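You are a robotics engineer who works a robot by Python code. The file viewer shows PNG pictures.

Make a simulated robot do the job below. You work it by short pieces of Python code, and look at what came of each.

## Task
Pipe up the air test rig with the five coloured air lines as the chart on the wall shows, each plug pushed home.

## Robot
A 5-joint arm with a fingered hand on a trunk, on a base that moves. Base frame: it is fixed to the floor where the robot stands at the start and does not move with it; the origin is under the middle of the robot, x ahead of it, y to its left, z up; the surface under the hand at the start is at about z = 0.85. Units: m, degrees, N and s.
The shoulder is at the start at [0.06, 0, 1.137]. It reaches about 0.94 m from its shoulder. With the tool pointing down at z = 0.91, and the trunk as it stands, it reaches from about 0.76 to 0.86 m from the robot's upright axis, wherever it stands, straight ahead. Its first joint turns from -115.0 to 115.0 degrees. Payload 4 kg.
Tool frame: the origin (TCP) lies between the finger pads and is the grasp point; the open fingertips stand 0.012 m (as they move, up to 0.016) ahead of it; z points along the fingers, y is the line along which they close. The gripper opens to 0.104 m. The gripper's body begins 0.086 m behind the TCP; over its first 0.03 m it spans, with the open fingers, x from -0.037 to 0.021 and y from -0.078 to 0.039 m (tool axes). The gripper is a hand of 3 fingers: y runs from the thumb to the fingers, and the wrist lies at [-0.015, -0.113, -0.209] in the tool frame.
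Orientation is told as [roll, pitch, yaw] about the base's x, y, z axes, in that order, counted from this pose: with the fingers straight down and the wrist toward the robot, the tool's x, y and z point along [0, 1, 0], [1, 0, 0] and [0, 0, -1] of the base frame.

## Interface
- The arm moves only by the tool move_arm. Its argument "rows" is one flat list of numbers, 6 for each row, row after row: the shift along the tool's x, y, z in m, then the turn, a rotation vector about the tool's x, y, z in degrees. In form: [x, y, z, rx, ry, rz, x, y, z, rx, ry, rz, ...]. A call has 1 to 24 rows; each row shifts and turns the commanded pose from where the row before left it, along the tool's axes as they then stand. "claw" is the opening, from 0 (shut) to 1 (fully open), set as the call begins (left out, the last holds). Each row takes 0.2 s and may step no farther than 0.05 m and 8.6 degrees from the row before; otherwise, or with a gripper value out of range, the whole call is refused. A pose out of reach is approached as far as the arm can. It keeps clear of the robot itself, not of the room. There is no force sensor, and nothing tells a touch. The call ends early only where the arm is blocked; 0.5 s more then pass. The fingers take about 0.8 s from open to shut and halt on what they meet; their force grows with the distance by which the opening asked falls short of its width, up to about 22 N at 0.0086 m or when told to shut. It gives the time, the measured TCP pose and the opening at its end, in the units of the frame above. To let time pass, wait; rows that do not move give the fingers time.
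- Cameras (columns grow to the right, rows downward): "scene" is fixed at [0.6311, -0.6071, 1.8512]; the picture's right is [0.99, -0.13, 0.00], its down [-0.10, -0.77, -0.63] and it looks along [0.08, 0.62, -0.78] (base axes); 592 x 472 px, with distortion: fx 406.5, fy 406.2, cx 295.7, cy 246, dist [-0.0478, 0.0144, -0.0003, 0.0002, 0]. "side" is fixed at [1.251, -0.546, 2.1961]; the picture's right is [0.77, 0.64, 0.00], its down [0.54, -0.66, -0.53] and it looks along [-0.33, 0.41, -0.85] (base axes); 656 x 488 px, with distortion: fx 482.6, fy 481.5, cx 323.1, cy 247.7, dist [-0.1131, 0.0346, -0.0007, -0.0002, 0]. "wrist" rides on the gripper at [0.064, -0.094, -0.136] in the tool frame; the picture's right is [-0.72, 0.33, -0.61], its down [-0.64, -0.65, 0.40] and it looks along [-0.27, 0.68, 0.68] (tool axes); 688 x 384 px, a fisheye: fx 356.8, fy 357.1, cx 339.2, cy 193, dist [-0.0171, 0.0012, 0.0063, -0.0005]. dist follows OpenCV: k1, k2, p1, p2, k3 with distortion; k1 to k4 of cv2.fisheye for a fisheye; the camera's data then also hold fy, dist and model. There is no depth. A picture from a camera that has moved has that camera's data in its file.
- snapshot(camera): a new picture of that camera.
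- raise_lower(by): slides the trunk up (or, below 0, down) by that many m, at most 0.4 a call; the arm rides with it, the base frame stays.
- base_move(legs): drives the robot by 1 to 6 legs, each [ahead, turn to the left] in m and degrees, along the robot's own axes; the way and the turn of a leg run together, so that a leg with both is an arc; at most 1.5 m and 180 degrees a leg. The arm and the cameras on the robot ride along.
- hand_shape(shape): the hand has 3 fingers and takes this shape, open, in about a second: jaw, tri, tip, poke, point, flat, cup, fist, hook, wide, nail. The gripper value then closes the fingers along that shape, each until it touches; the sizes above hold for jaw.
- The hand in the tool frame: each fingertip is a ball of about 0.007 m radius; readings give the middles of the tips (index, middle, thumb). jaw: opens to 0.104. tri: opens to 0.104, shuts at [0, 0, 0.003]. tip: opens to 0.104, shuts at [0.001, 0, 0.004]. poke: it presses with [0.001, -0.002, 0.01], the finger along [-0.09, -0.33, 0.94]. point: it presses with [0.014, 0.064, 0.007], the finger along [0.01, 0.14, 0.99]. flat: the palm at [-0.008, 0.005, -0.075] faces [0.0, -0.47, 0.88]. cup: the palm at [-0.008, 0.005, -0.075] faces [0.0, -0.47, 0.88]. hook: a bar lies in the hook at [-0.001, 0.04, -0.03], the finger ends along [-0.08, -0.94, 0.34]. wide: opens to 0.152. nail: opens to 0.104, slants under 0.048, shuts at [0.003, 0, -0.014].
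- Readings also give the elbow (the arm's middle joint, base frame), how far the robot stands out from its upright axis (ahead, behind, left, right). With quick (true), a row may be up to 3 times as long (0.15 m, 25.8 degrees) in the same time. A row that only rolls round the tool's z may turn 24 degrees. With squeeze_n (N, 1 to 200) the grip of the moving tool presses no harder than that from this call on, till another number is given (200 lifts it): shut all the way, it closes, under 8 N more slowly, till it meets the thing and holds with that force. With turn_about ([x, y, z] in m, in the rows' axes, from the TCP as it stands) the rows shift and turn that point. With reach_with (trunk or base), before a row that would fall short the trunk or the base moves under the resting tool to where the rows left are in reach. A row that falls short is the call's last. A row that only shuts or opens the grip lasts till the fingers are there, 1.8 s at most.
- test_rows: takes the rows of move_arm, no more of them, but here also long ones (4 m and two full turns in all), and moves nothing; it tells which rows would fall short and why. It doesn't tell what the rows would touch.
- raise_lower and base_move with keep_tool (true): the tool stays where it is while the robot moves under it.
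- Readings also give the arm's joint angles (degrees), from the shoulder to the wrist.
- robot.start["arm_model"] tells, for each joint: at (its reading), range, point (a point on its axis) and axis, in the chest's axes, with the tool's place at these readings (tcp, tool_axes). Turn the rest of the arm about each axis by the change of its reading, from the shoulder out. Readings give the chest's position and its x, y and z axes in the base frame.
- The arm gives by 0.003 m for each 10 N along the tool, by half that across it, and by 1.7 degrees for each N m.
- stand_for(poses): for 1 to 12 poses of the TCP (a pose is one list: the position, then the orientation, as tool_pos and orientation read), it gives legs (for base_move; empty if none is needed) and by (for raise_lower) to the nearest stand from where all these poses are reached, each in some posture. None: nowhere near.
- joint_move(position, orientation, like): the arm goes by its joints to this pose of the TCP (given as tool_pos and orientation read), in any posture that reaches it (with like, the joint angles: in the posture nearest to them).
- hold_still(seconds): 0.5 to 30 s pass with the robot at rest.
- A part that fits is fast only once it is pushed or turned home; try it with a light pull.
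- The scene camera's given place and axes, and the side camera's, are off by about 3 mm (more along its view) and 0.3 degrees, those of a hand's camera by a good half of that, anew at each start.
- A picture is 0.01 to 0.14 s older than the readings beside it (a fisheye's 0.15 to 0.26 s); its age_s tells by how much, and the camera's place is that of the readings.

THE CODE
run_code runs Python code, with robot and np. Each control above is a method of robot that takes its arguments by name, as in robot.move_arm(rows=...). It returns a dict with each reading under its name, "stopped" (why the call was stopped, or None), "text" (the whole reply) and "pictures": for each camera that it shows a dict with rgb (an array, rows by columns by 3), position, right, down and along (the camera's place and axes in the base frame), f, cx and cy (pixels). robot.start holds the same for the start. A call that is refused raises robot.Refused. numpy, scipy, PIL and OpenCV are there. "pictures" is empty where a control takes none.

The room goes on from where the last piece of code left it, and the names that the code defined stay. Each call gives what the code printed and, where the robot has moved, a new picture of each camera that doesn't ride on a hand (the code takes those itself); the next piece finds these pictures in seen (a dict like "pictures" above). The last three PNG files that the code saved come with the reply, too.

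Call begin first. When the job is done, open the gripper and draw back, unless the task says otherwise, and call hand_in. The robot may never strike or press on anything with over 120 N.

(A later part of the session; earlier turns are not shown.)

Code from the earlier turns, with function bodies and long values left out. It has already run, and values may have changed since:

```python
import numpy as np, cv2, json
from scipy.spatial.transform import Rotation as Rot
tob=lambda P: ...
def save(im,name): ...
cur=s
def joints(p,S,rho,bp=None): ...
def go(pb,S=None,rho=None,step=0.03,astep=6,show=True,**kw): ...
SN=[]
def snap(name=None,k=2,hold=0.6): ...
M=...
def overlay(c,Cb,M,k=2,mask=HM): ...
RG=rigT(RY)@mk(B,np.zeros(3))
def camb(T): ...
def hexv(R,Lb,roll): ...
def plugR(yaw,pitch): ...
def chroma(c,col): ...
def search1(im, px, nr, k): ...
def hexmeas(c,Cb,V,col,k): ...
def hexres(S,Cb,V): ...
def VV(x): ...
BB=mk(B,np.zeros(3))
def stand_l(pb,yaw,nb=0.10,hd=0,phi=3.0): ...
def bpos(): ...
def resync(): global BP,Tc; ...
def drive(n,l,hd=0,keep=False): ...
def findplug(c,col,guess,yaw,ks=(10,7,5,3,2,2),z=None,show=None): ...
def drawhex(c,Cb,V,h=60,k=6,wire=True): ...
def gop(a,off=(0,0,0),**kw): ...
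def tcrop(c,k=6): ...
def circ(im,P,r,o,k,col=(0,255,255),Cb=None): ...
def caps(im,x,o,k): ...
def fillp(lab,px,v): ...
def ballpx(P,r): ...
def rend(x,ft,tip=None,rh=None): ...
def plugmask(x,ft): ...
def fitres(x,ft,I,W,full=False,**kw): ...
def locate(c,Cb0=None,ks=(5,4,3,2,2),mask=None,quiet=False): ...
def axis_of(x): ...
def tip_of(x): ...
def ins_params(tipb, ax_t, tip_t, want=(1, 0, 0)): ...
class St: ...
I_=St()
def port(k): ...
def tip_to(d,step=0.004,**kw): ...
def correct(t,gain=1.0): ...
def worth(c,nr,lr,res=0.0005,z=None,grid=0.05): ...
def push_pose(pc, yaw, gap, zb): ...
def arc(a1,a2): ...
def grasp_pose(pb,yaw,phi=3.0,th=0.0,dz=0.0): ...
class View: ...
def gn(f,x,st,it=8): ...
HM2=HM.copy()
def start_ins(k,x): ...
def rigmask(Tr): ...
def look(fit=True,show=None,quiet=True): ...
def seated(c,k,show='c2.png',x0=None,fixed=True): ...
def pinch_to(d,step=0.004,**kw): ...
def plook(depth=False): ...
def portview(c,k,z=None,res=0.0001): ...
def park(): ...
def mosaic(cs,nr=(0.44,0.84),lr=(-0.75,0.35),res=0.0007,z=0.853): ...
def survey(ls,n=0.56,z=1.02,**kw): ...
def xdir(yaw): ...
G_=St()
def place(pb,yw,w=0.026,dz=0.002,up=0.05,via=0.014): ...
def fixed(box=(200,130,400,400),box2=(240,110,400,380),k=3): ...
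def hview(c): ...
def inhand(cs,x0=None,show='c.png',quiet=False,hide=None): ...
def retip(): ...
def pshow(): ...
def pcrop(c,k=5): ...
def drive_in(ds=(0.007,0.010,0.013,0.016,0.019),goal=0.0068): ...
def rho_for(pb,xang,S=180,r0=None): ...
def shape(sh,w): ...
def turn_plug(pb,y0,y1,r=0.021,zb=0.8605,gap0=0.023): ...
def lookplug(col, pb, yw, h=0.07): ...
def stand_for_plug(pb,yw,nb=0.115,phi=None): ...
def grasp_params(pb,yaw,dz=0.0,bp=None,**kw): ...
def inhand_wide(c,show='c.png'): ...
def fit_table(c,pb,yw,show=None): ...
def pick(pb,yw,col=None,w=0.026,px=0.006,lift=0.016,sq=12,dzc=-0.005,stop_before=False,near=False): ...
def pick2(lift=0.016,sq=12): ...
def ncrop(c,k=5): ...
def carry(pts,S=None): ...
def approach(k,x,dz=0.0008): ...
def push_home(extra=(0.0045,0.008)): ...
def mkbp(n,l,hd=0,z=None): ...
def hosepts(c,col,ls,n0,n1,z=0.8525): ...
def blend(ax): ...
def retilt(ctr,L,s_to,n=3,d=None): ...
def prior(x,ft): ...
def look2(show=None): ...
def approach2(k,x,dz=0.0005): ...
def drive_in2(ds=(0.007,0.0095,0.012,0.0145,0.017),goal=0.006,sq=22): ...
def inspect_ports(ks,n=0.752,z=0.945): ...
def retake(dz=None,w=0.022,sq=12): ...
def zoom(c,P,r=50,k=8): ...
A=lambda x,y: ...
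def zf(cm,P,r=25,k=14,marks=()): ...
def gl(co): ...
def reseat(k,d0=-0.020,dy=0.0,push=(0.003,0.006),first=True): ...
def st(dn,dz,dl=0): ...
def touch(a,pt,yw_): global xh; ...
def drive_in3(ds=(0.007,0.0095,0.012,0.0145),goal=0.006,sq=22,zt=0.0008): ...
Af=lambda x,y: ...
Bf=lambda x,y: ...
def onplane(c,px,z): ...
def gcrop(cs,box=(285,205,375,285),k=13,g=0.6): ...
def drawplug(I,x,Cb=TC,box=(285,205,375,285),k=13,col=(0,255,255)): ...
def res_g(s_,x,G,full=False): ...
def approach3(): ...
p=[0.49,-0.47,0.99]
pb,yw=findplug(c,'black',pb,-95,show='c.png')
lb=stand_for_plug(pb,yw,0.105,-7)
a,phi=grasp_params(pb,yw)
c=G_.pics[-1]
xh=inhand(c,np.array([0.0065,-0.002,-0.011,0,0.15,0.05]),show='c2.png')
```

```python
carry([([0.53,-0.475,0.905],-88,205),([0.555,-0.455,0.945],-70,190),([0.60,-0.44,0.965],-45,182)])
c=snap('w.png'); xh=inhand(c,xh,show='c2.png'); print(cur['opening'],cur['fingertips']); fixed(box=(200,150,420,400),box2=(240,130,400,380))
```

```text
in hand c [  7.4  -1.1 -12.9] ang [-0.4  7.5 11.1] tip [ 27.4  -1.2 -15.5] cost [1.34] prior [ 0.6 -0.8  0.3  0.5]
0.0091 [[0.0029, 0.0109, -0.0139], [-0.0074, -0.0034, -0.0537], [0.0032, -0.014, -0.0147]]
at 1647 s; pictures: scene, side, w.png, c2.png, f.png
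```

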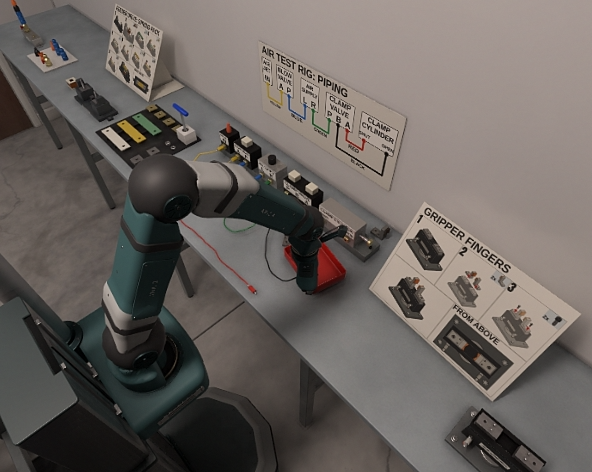

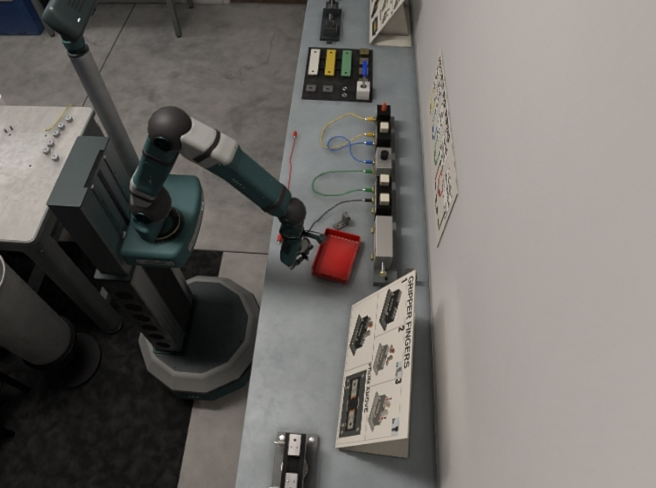

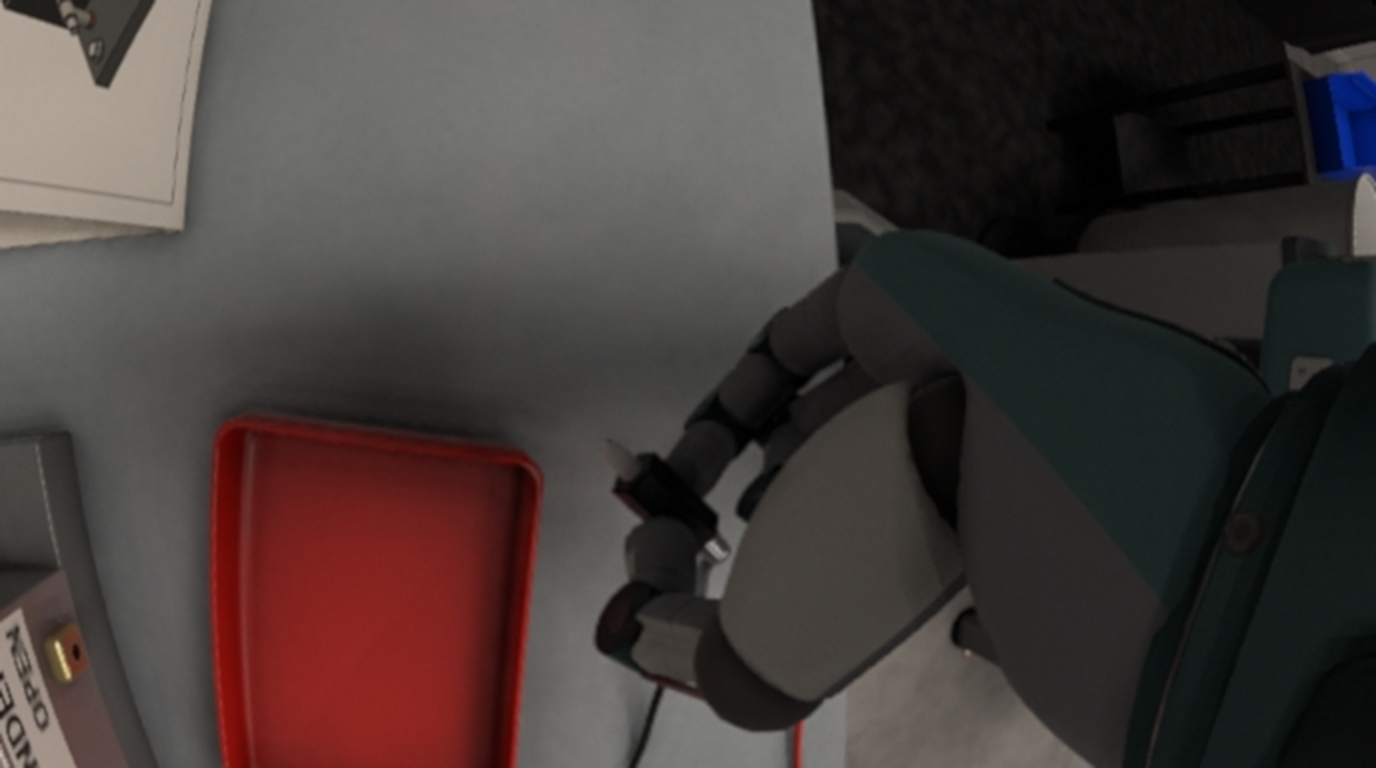

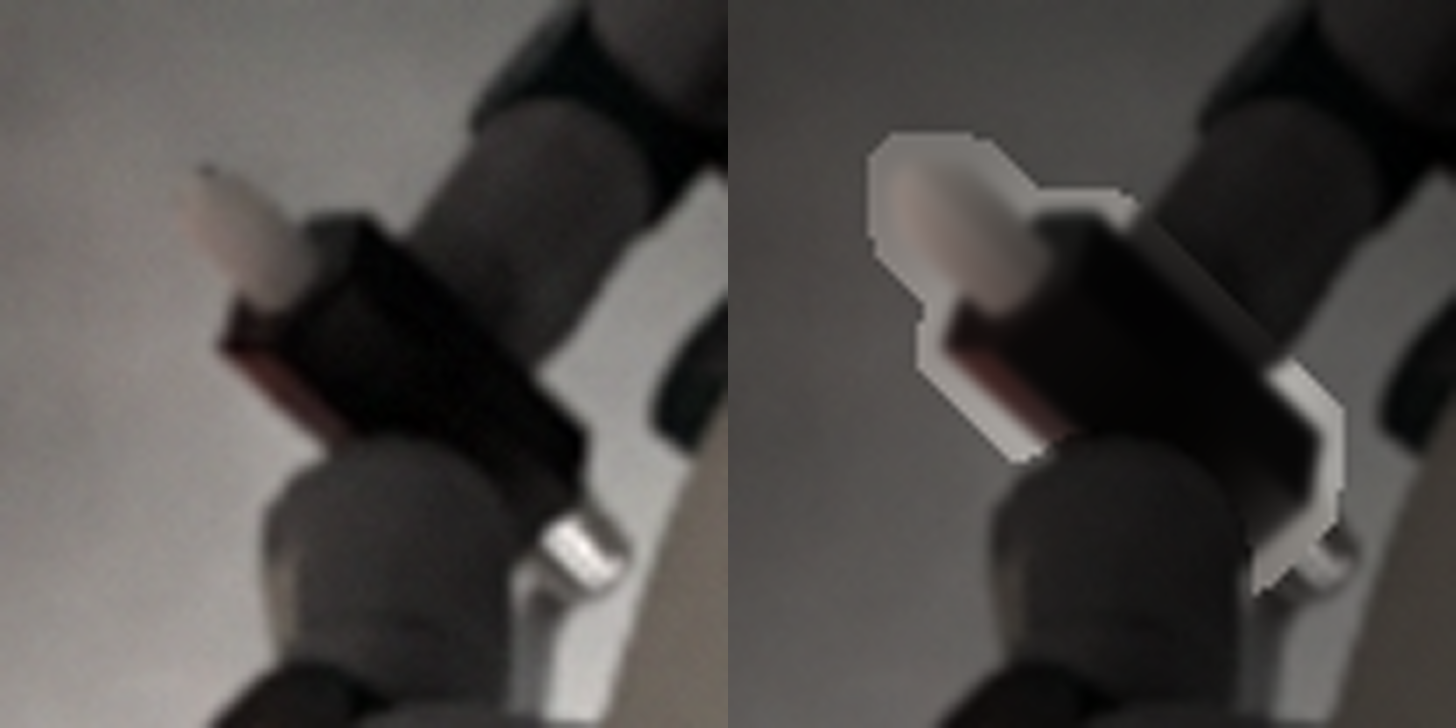

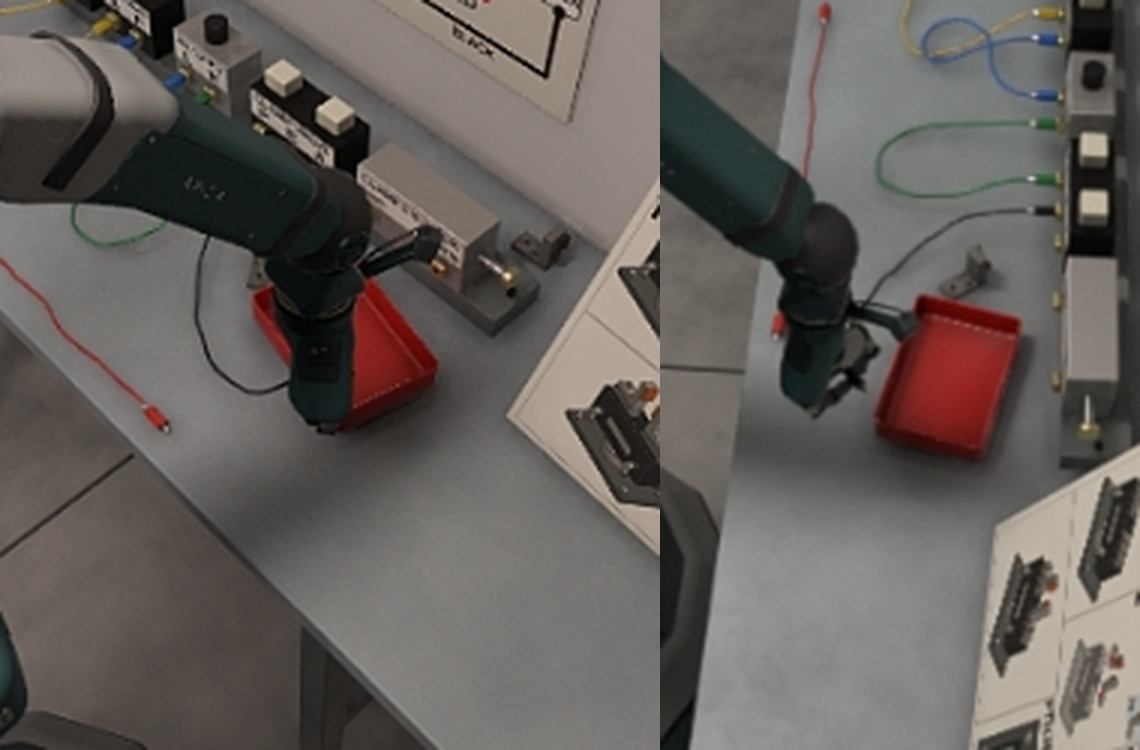

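```python
carry([([0.66,-0.42,0.965],-20,181),([0.71,-0.40,0.955],0,182)])
c=snap(); xh=inhand(c,xh,show=None); print(cur['opening'])
start_ins('OPEN',xh); I_.ax=blend(I_.ax); I_.dz=0.001; I_.off[2]=0.001
a=ins_params(port('OPEN')+[0.016,0,0],I_.ax,I_.tip); print('end joints',joints(*a),a[1:])
a=ins_params(port('OPEN')+[-0.022,0,0.001],I_.ax,I_.tip); print(tob(a[0]),a[1:])
gop(a,[0,0,0.03],step=0.012,astep=4,show=False); I_.d=-0.022; look2(show='c2.png'); snap('w.png'); fixed(box=(200,150,420,400),box2=(240,130,400,380))
```

```text
in hand c [  6.9  -0.5 -12.2] ang [-0.7  8.4 15.5] tip [ 26.9  -0.8 -15.1] cost [2.09] prior [ 1.7 -0.4  0.2  0.6]
0.0091
end joints (array([ 2.5326, 57.8082, 65.2784, 60.3768, 83.0484]), np.float64(0.6244879217895875)) (np.float64(183.463355644896), np.float64(83.0484402717856))
[ 0.7475 -0.3907  0.8935] (np.float64(183.46378420685988), np.float64(82.88682406368842))
cmd -22.0 rigid [-24.2  -0.3  33.5] tip [-24.1  -0.4  34.5] ctr [-44.3  -0.2  32.8] yaw,pitch [-0.5  4.7] hand [  7.   -0.9 -12.7] [-1.3  9.4] open 0.0091
at 1653 s; pictures: scene, side, c2.png, w.png, f.png
```

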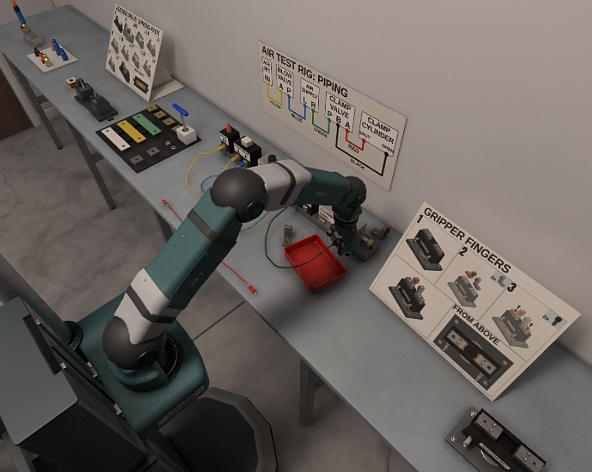

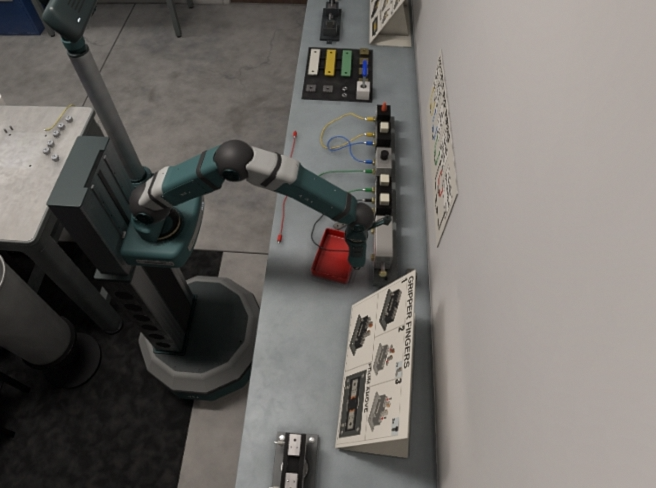

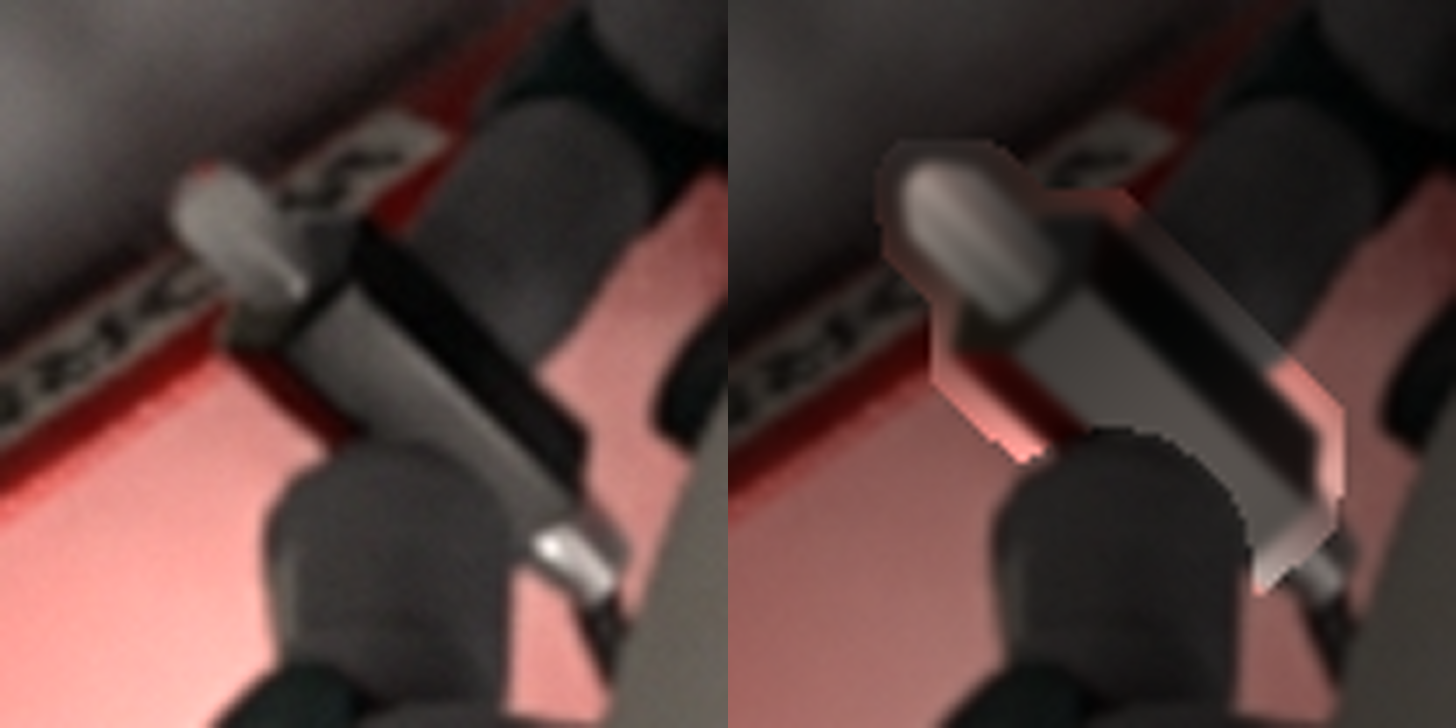

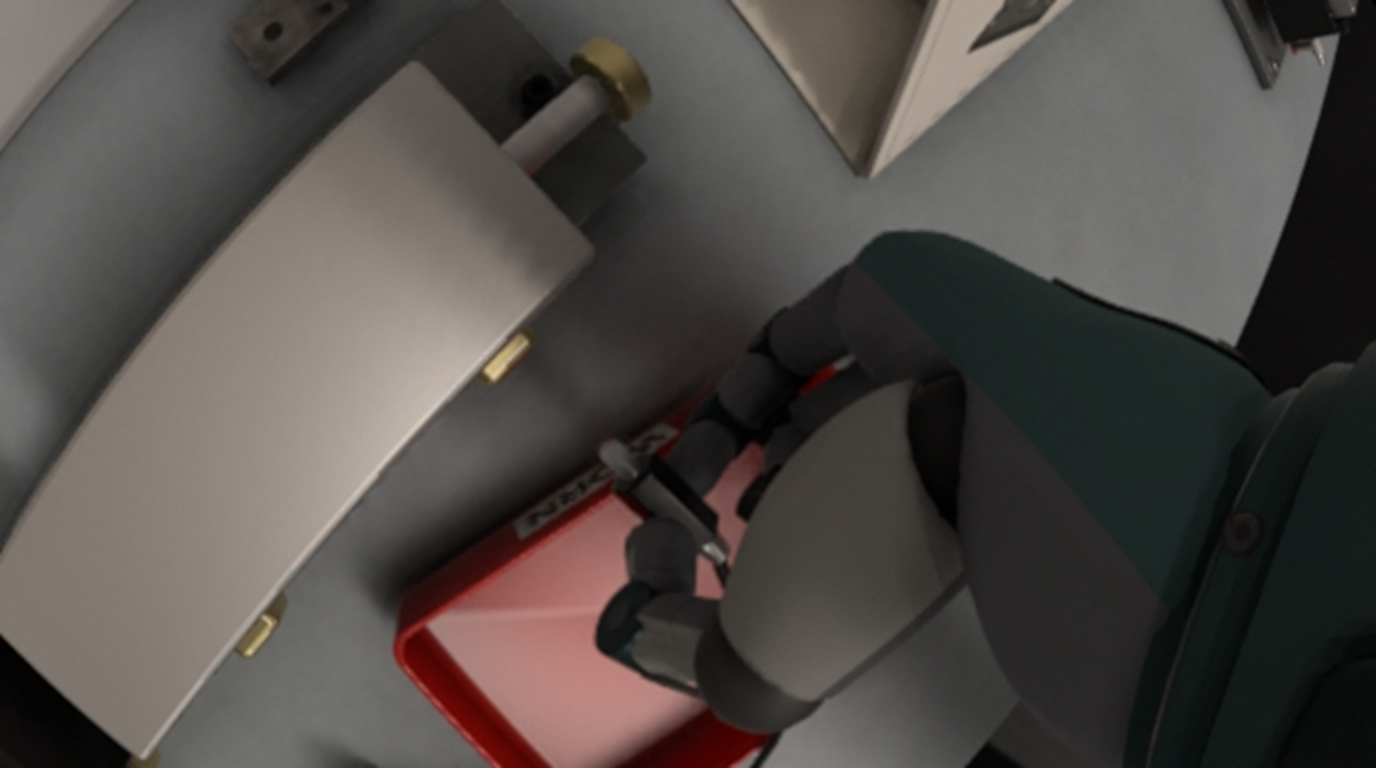

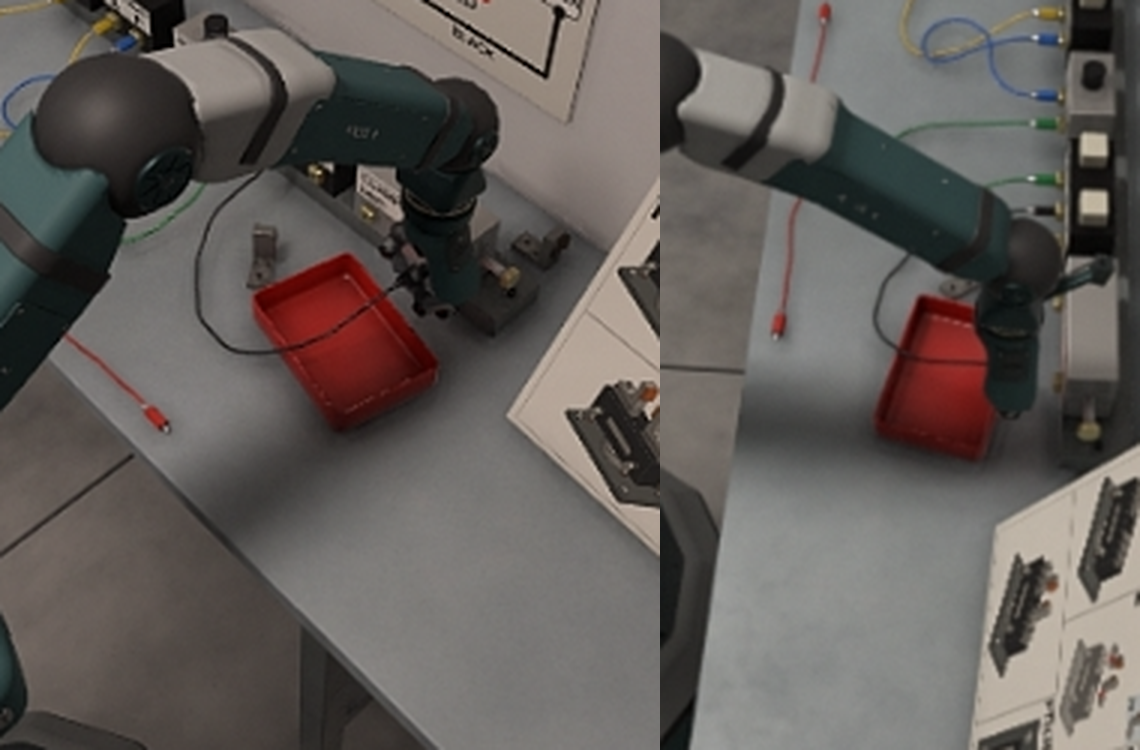

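```python
print(M)
c=SN[-1]; Tr=locate(c); print(((Tr-BB@c['Tm'])[:3,3]*1e3).round(1), np.degrees(Rot.from_matrix(Tr[:3,:3]@(BB@c['Tm'])[:3,:3].T).as_rotvec()).round(2))
```

```text
{'nF': np.float64(0.8075888145222324), 'nB': np.float64(0.8591897349654488), 'zT': np.float64(0.9548237502948895), 'zb': 0.876, 'rB': np.float64(0.0019225916618068471), 'lz0': np.float64(0.9176589520506254), 'lz1': np.float64(0.9518478971509089), 'lm': np.float64(0.0028207685705609795), 'zP': np.float64(0.9033483883959569), 'nP': np.float64(0.7976221441899463), 'hw': np.float64(0.00877340340638285), 'hh': np.float64(0.008596799486183563), 'rP': np.float64(0.002808665429338831), 'rH': np.float64(0.0030967393744935822), 'bw': np.float64(0.015956354474258923), 'bn': np.float64(0.013980920483100448), 'bz': np.float64(0.9768484258189711), 'rb': np.float64(0.0030527267093008624), 'bl0': np.float64(0.11115433315204024), 'bl1': np.float64(-0.1342466605208226), 'bl2': np.float64(-0.21445231765102607), 'bnc': np.float64(0.8336100747304259), 'zTc': np.float64(0.9549415004678196), 'L0': np.float64(0.24367917063918146), 'R0': np.float64(0.1890749855544728), 'L1': np.float64(0.15842951516807105), 'R1': np.float64(0.06367012754301235), 'L2': np.float64(0.023306971410384087), 'R2': np.float64(-0.0716556336308701), 'L3': np.float64(-0.10697549249980433), 'R3': np.float64(-0.24180963660904808), 'L4': np.float64(-0.27171035813344313), 'R4': np.float64(-0.4215620243344512), 'IN': np.float64(0.21656458879464494), 'bA': np.float64(0.13330754918203117), 'bP': np.float64(0.08912567260801177), 'L': np.float64(-0.0021087712607656237), 'R': np.float64(-0.04625302822981918), 'cP': np.float64(-0.13043880663039426), 'cB': np.float64(-0.17452856956152138), 'cA': np.float64(-0.21859501716023103), 'SHUT': np.float64(-0.29673992817418676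), 'OPEN': np.float64(-0.39703210933453553), 'bias': np.float64(-0.0006243983555932755)}
loc n 137 med 0.27 vs reading [ 0.5759 -1.0151  0.9809] [-0.27  0.2   0.08]
[ 0.2 -1.   0.9] [-0.2   0.15 -0.24]
at 1653 s; pictures: none, as the robot has not moved
```

```python
ok=approach3(); print(ok); pshow(); c=snap('w.png')
```

```text
cmd -20.0 rigid [-19.5   0.    2.5] tip [-19.5   0.1   3.5] ctr [-39.6   0.3   1.6] yaw,pitch [-0.6  5.3] hand [  7.   -0.9 -12.4] [-1.7 10. ] open 0.0091
cmd -14.0 rigid [-14.7  -0.1   1.3] tip [-15.   -0.3   1.1] ctr [-35.2   0.2  -0.1] yaw,pitch [-1.3  3.6] hand [  6.5  -0.5 -11.9] [-0.1  9.2] open 0.0091
cmd -6.5 rigid [-6.4 -0.1  0.8] tip [-6.7 -0.1  0.1] ctr [-26.9   0.2  -0.8] yaw,pitch [-0.8  2.7] hand [  6.4  -0.2 -11.7] [0.1 8.2] open 0.0091
True
at 1659 s; pictures: scene, side, c2.png, c.png, w.png
```

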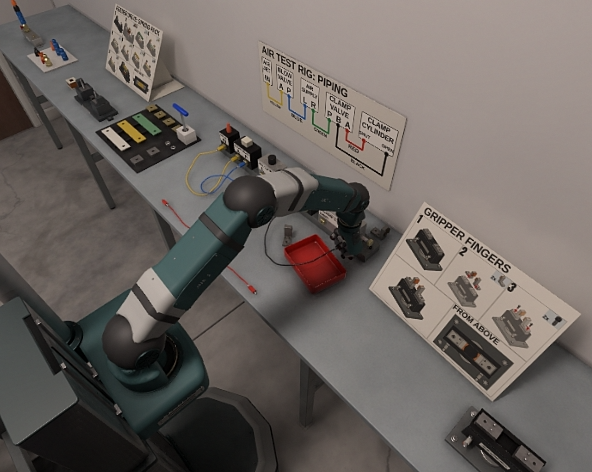

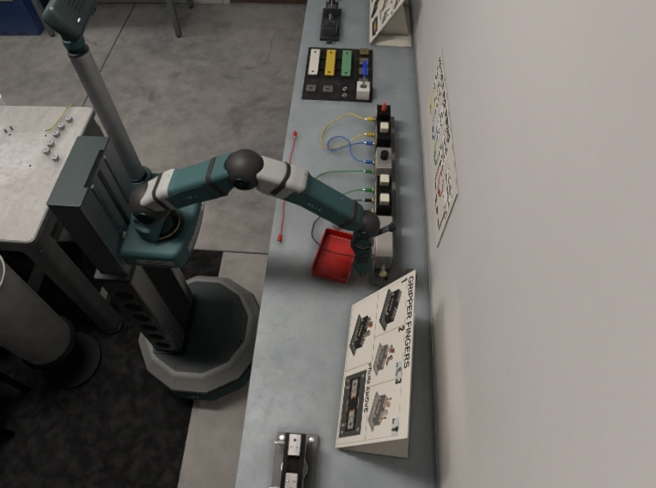

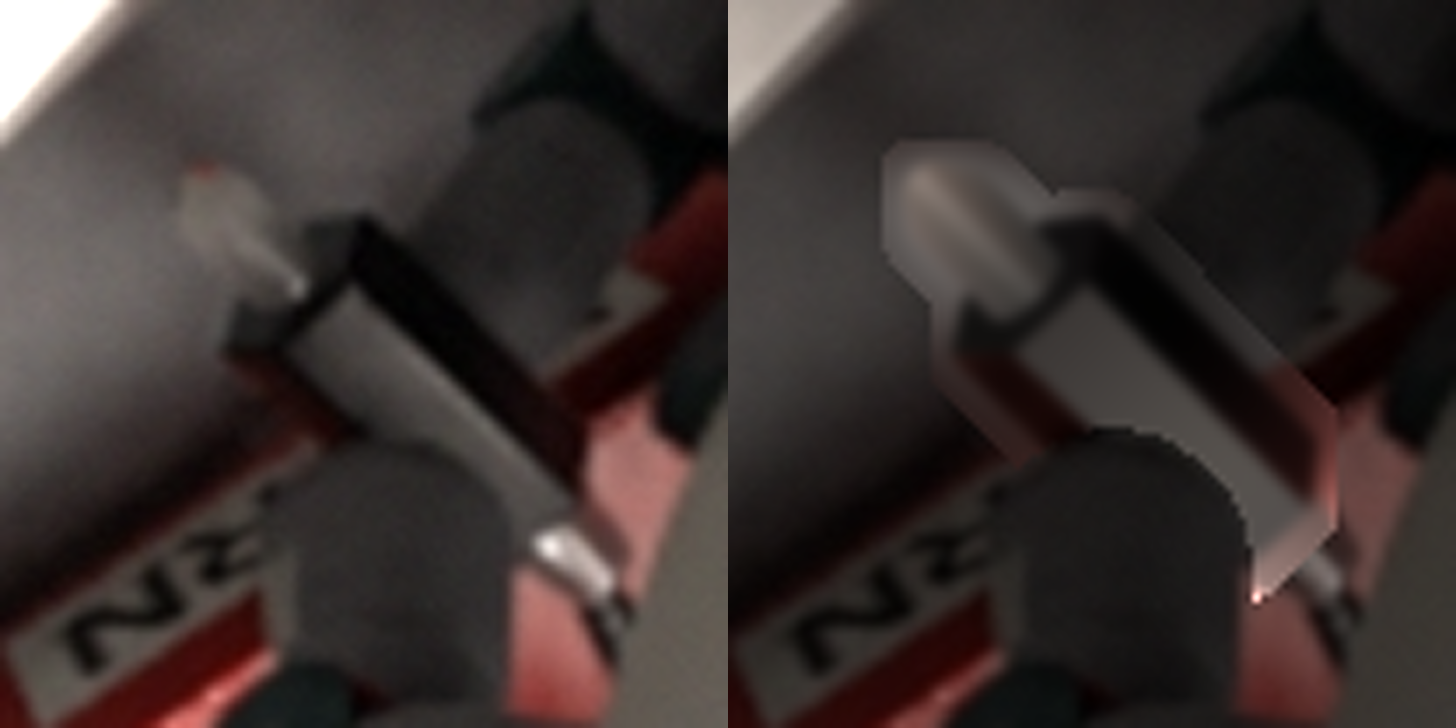

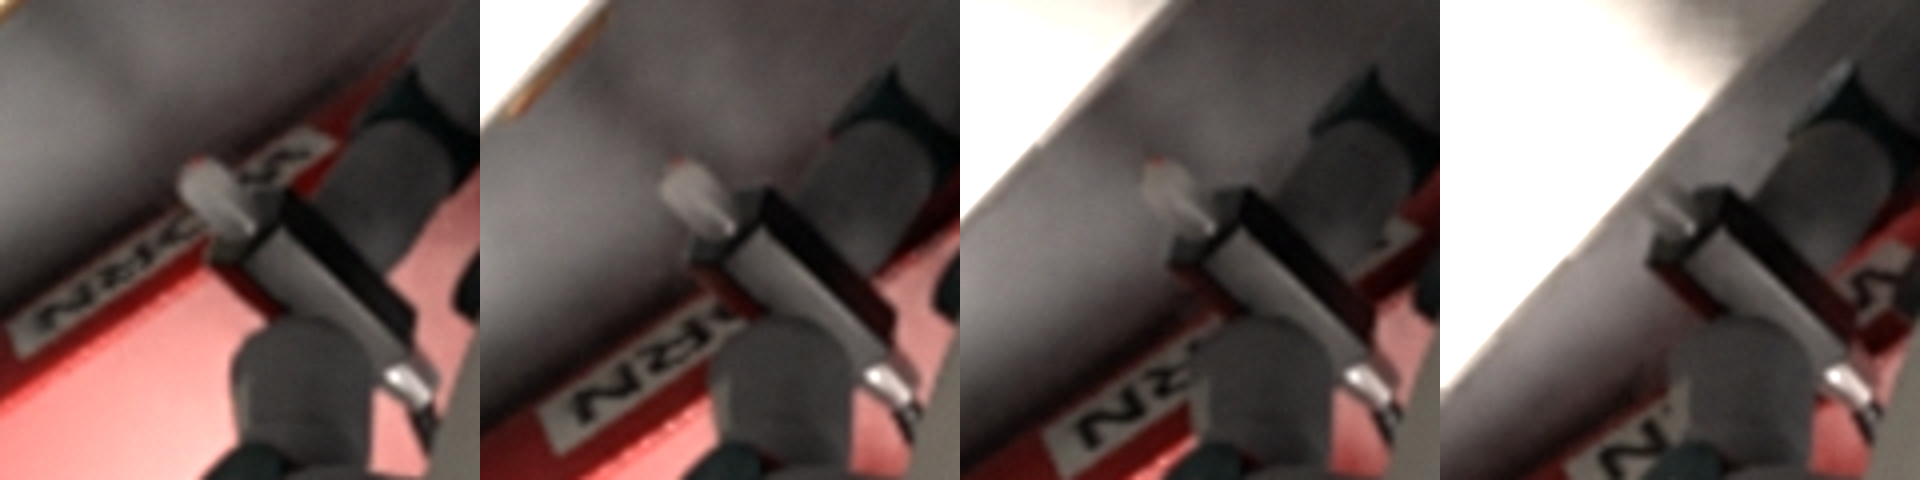

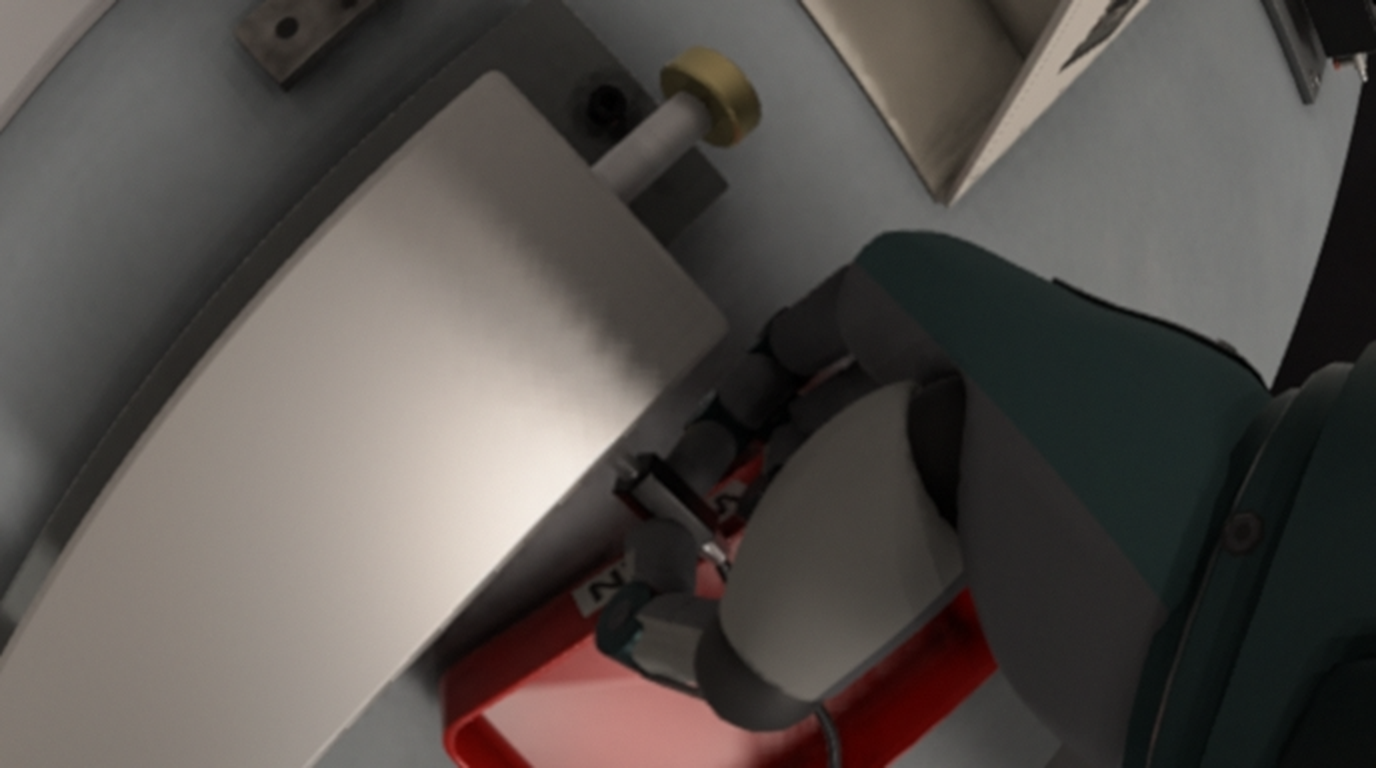

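```python
I_.pics=[]; tip_to(0.001,0.003); look2(); tip_to(0.004,0.002); look2(show='c2.png'); pshow(); print(cur['fingertips'])
```

```text
cmd 1.0 rigid [0.5 0.5 1.1] tip [0.6 0.1 1.4] ctr [-19.6   0.5   0.6] yaw,pitch [-1.2  2. ] hand [  6.6  -0.8 -12.8] [0.8 7.8] open 0.0081
cmd 4.0 rigid [2.3 0.1 0.3] tip [ 1.4 -0.   0.7] ctr [-18.8   0.1  -0.4] yaw,pitch [-0.4  3. ] hand [  5.7  -0.7 -12.5] [-0.6  8.2] open 0.0081
[[0.0027, 0.0106, -0.014], [-0.008, -0.0025, -0.0586], [0.0008, -0.0129, -0.015]]
at 1662 s; pictures: scene, side, c2.png, c.png
```

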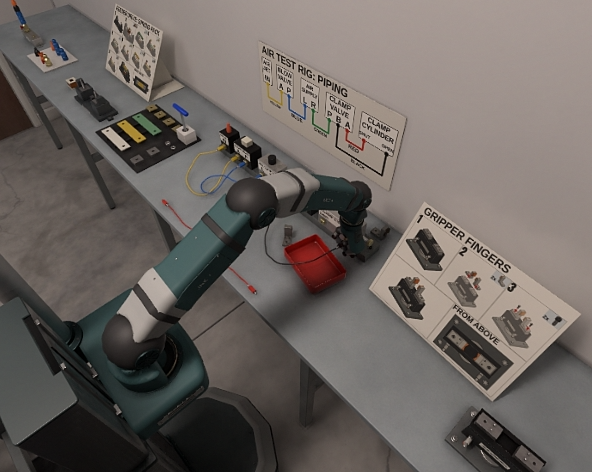

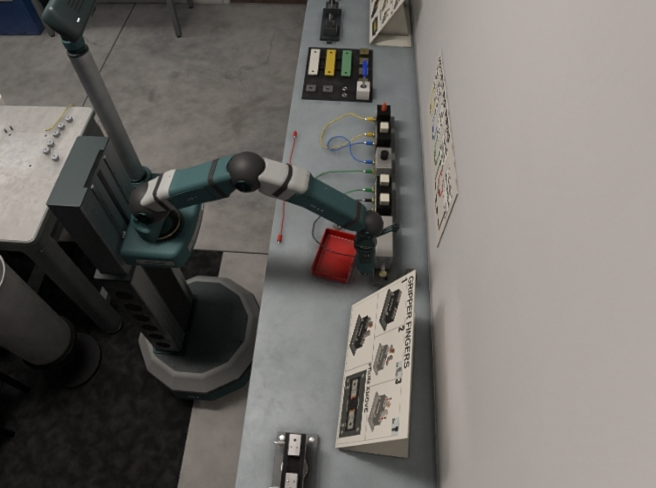

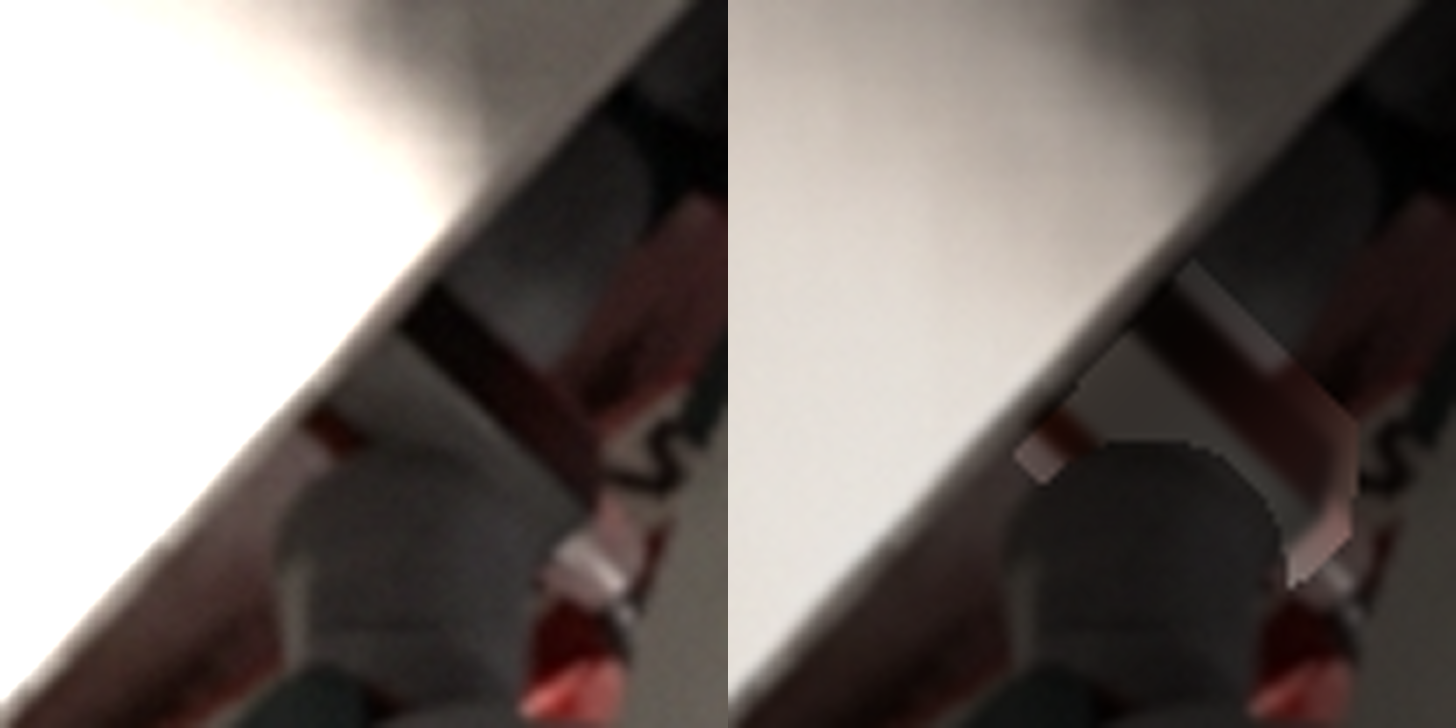

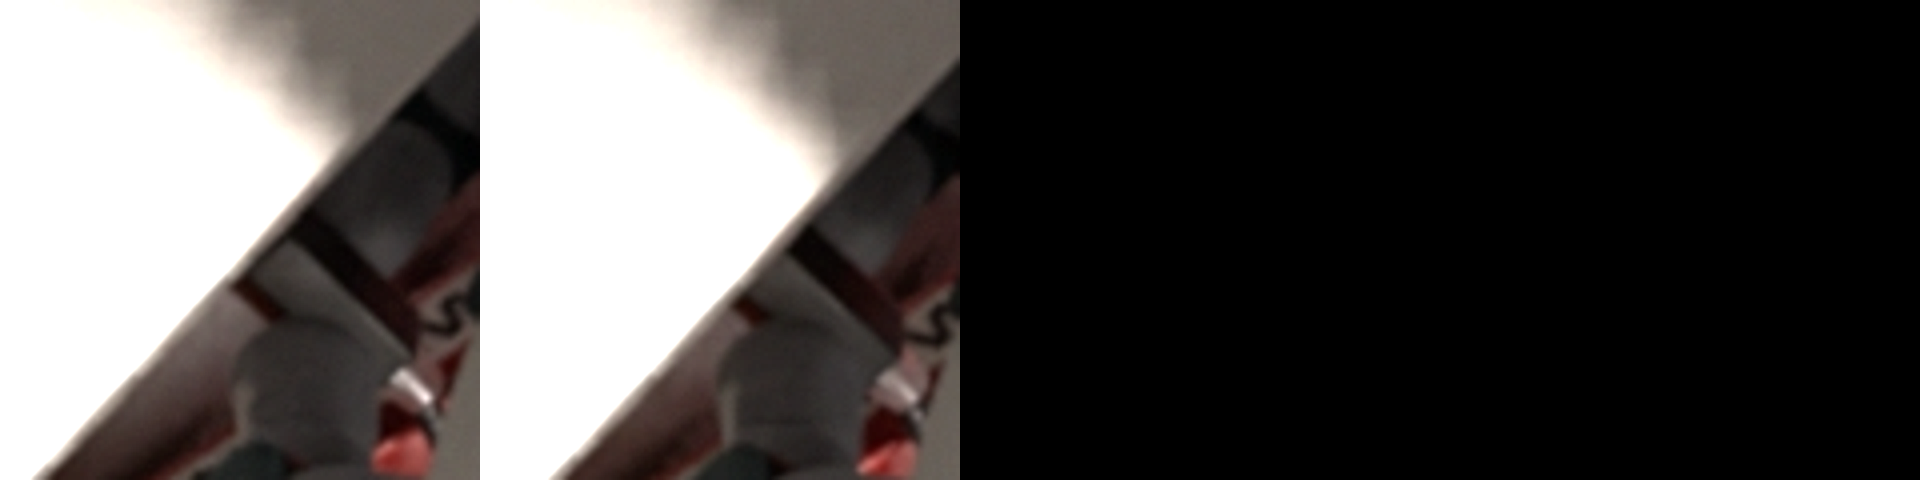

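```python
I_.pics=[]; ctr=np.array([0.003,-0.0007,-0.0118]); retilt(ctr,0.024,0.05,n=4,d=0.0045); look2(show='c2.png'); pshow(); print(cur['fingertips'],I_.off)
```

```text
cmd 4.5 rigid [ 3.6  3.7 -0.2] tip [1.7 3.8 2.1] ctr [-18.4   3.7   0.2] yaw,pitch [0.4 5.6] hand [  4.9  -0.6 -12. ] [1.3 4.8] open 0.0083
[[0.0027, 0.0106, -0.014], [-0.008, -0.0025, -0.0586], [0.003, -0.013, -0.0151]] [ 0.0019  0.0003 -0.0022]
at 1665 s; pictures: scene, side, c2.png, c.png
```

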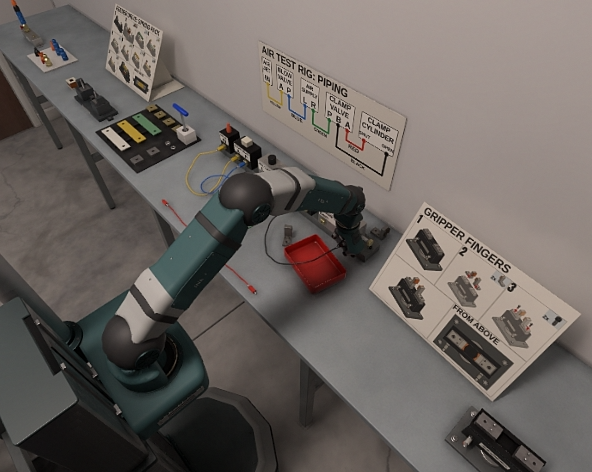

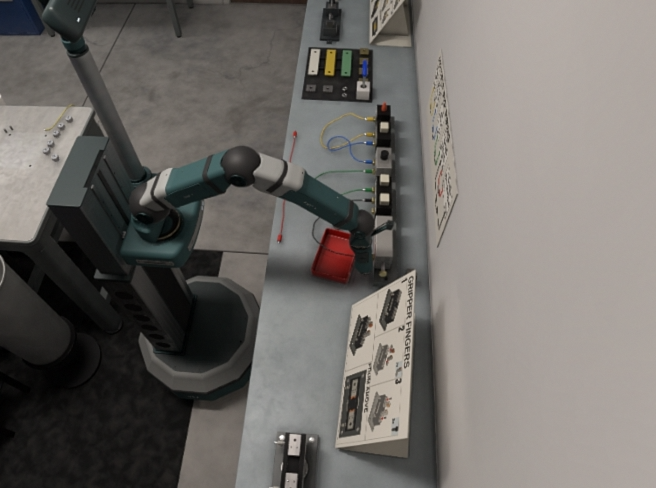

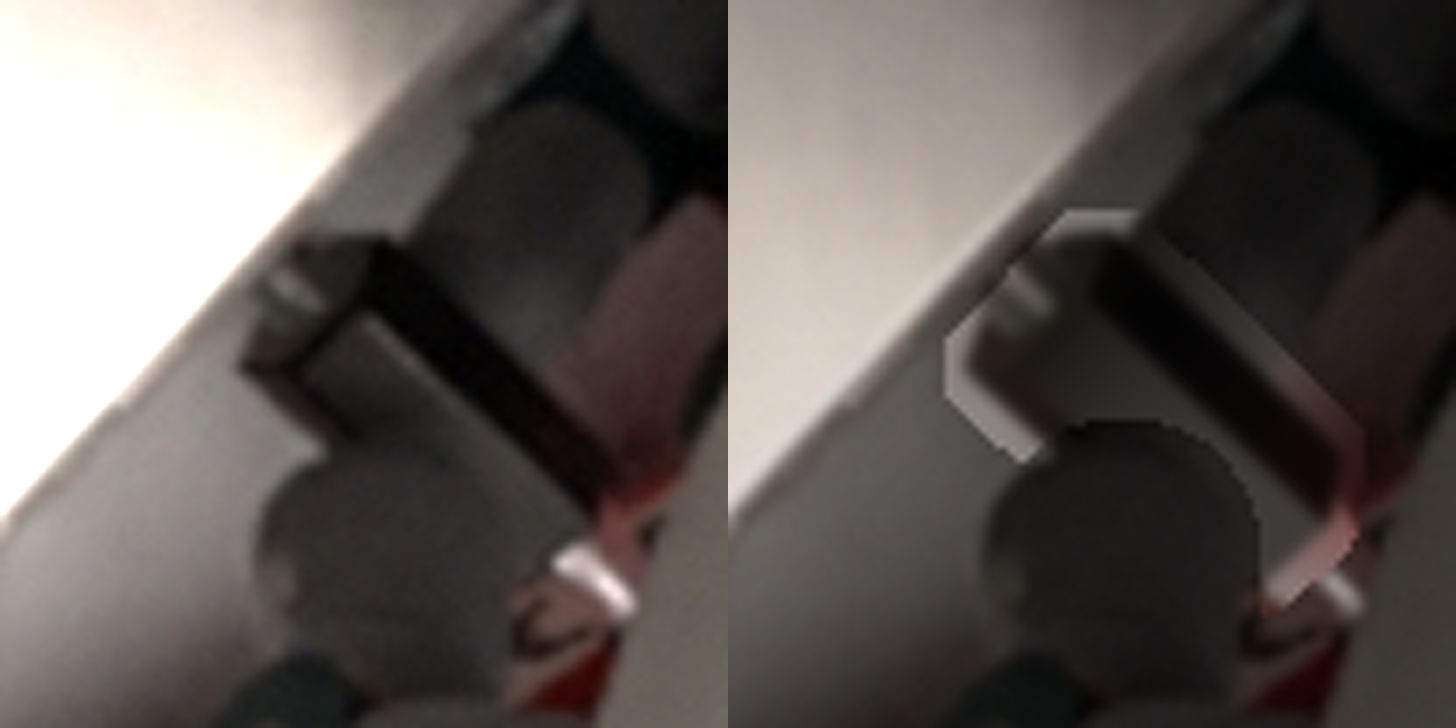

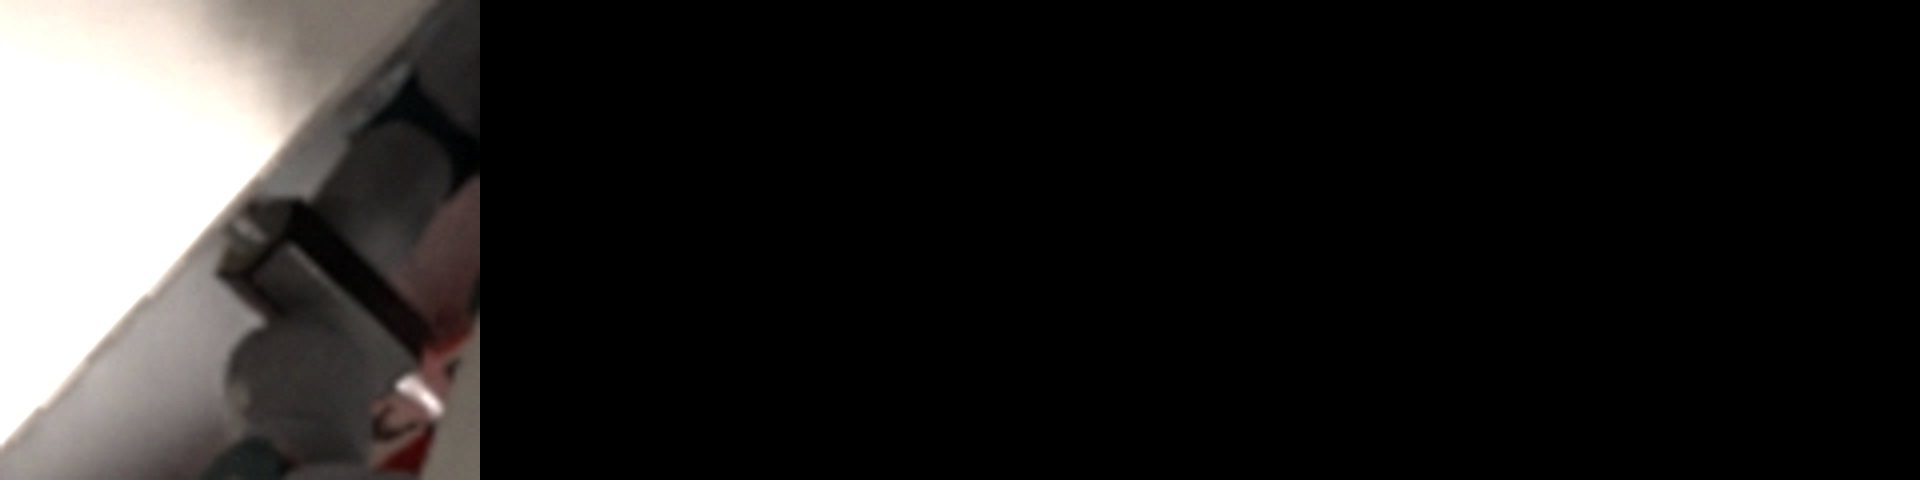

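```python
for c in SN[-9:]:
    if 'Tr' in c:
        Tm_=RG@c['Tm']; print(c['id'],((c['Tr']-Tm_)[:3,3]*1e3).round(1),np.degrees(Rot.from_matrix(c['Tr'][:3,:3]@Tm_[:3,:3].T).as_rotvec()).round(2),'meas-cmd',(tob(c['Tm'][:3,3]-c['Tc'][:3,3])*1e3).round(1), 'pinch by reading',((Tm_[:3,:3]@ctr+Tm_[:3,3]-port('OPEN'))*1e3).round(1))
c=SN[-1]; save(overlay(c,c['Cb'],M,2,HM2),'w.png')
```

```text
467 [ 0.5 -1.   1. ] [-0.28 -0.12 -0.17] meas-cmd [-2.4  0.8  1.6] pinch by reading [-48.8   0.9  31.2]
468 [ 0.6 -1.   1. ] [-0.27 -0.13 -0.17] meas-cmd [-2.4  0.8  1.6] pinch by reading [-48.8   0.9  31.2]
469 [-1.2  0.2  1.1] [-0.1  -0.04 -0.19] meas-cmd [ 0.4 -0.3  2.6] pinch by reading [-42.4   0.    0.2]
470 [-1.7 -0.6  2.4] [-0.13 -0.07 -0.15] meas-cmd [0.1 0.3 1.4] pinch by reading [-37.    0.6  -2.2]
471 [1.  0.1 1.3] [-0.05 -0.01 -0.11] meas-cmd [-2.3 -0.4  2.2] pinch by reading [-31.3   0.1  -1.5]
473 [ 0.5 -0.3  1.7] [-0.03 -0.02 -0.1 ] meas-cmd [-2.3  0.5  2. ] pinch by reading [-23.8   1.   -1.7]
474 [-0.9  0.   1. ] [-0.02 -0.03 -0.01] meas-cmd [-2.2 -0.2  1.9] pinch by reading [-20.7   0.3  -1.8]
475 [-0.9  0.7  1.5] [-0.06 -0.03  0.  ] meas-cmd [-1.4  2.7  1. ] pinch by reading [-19.5   3.1  -1.5]
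at 1665 s; pictures: w.png
```

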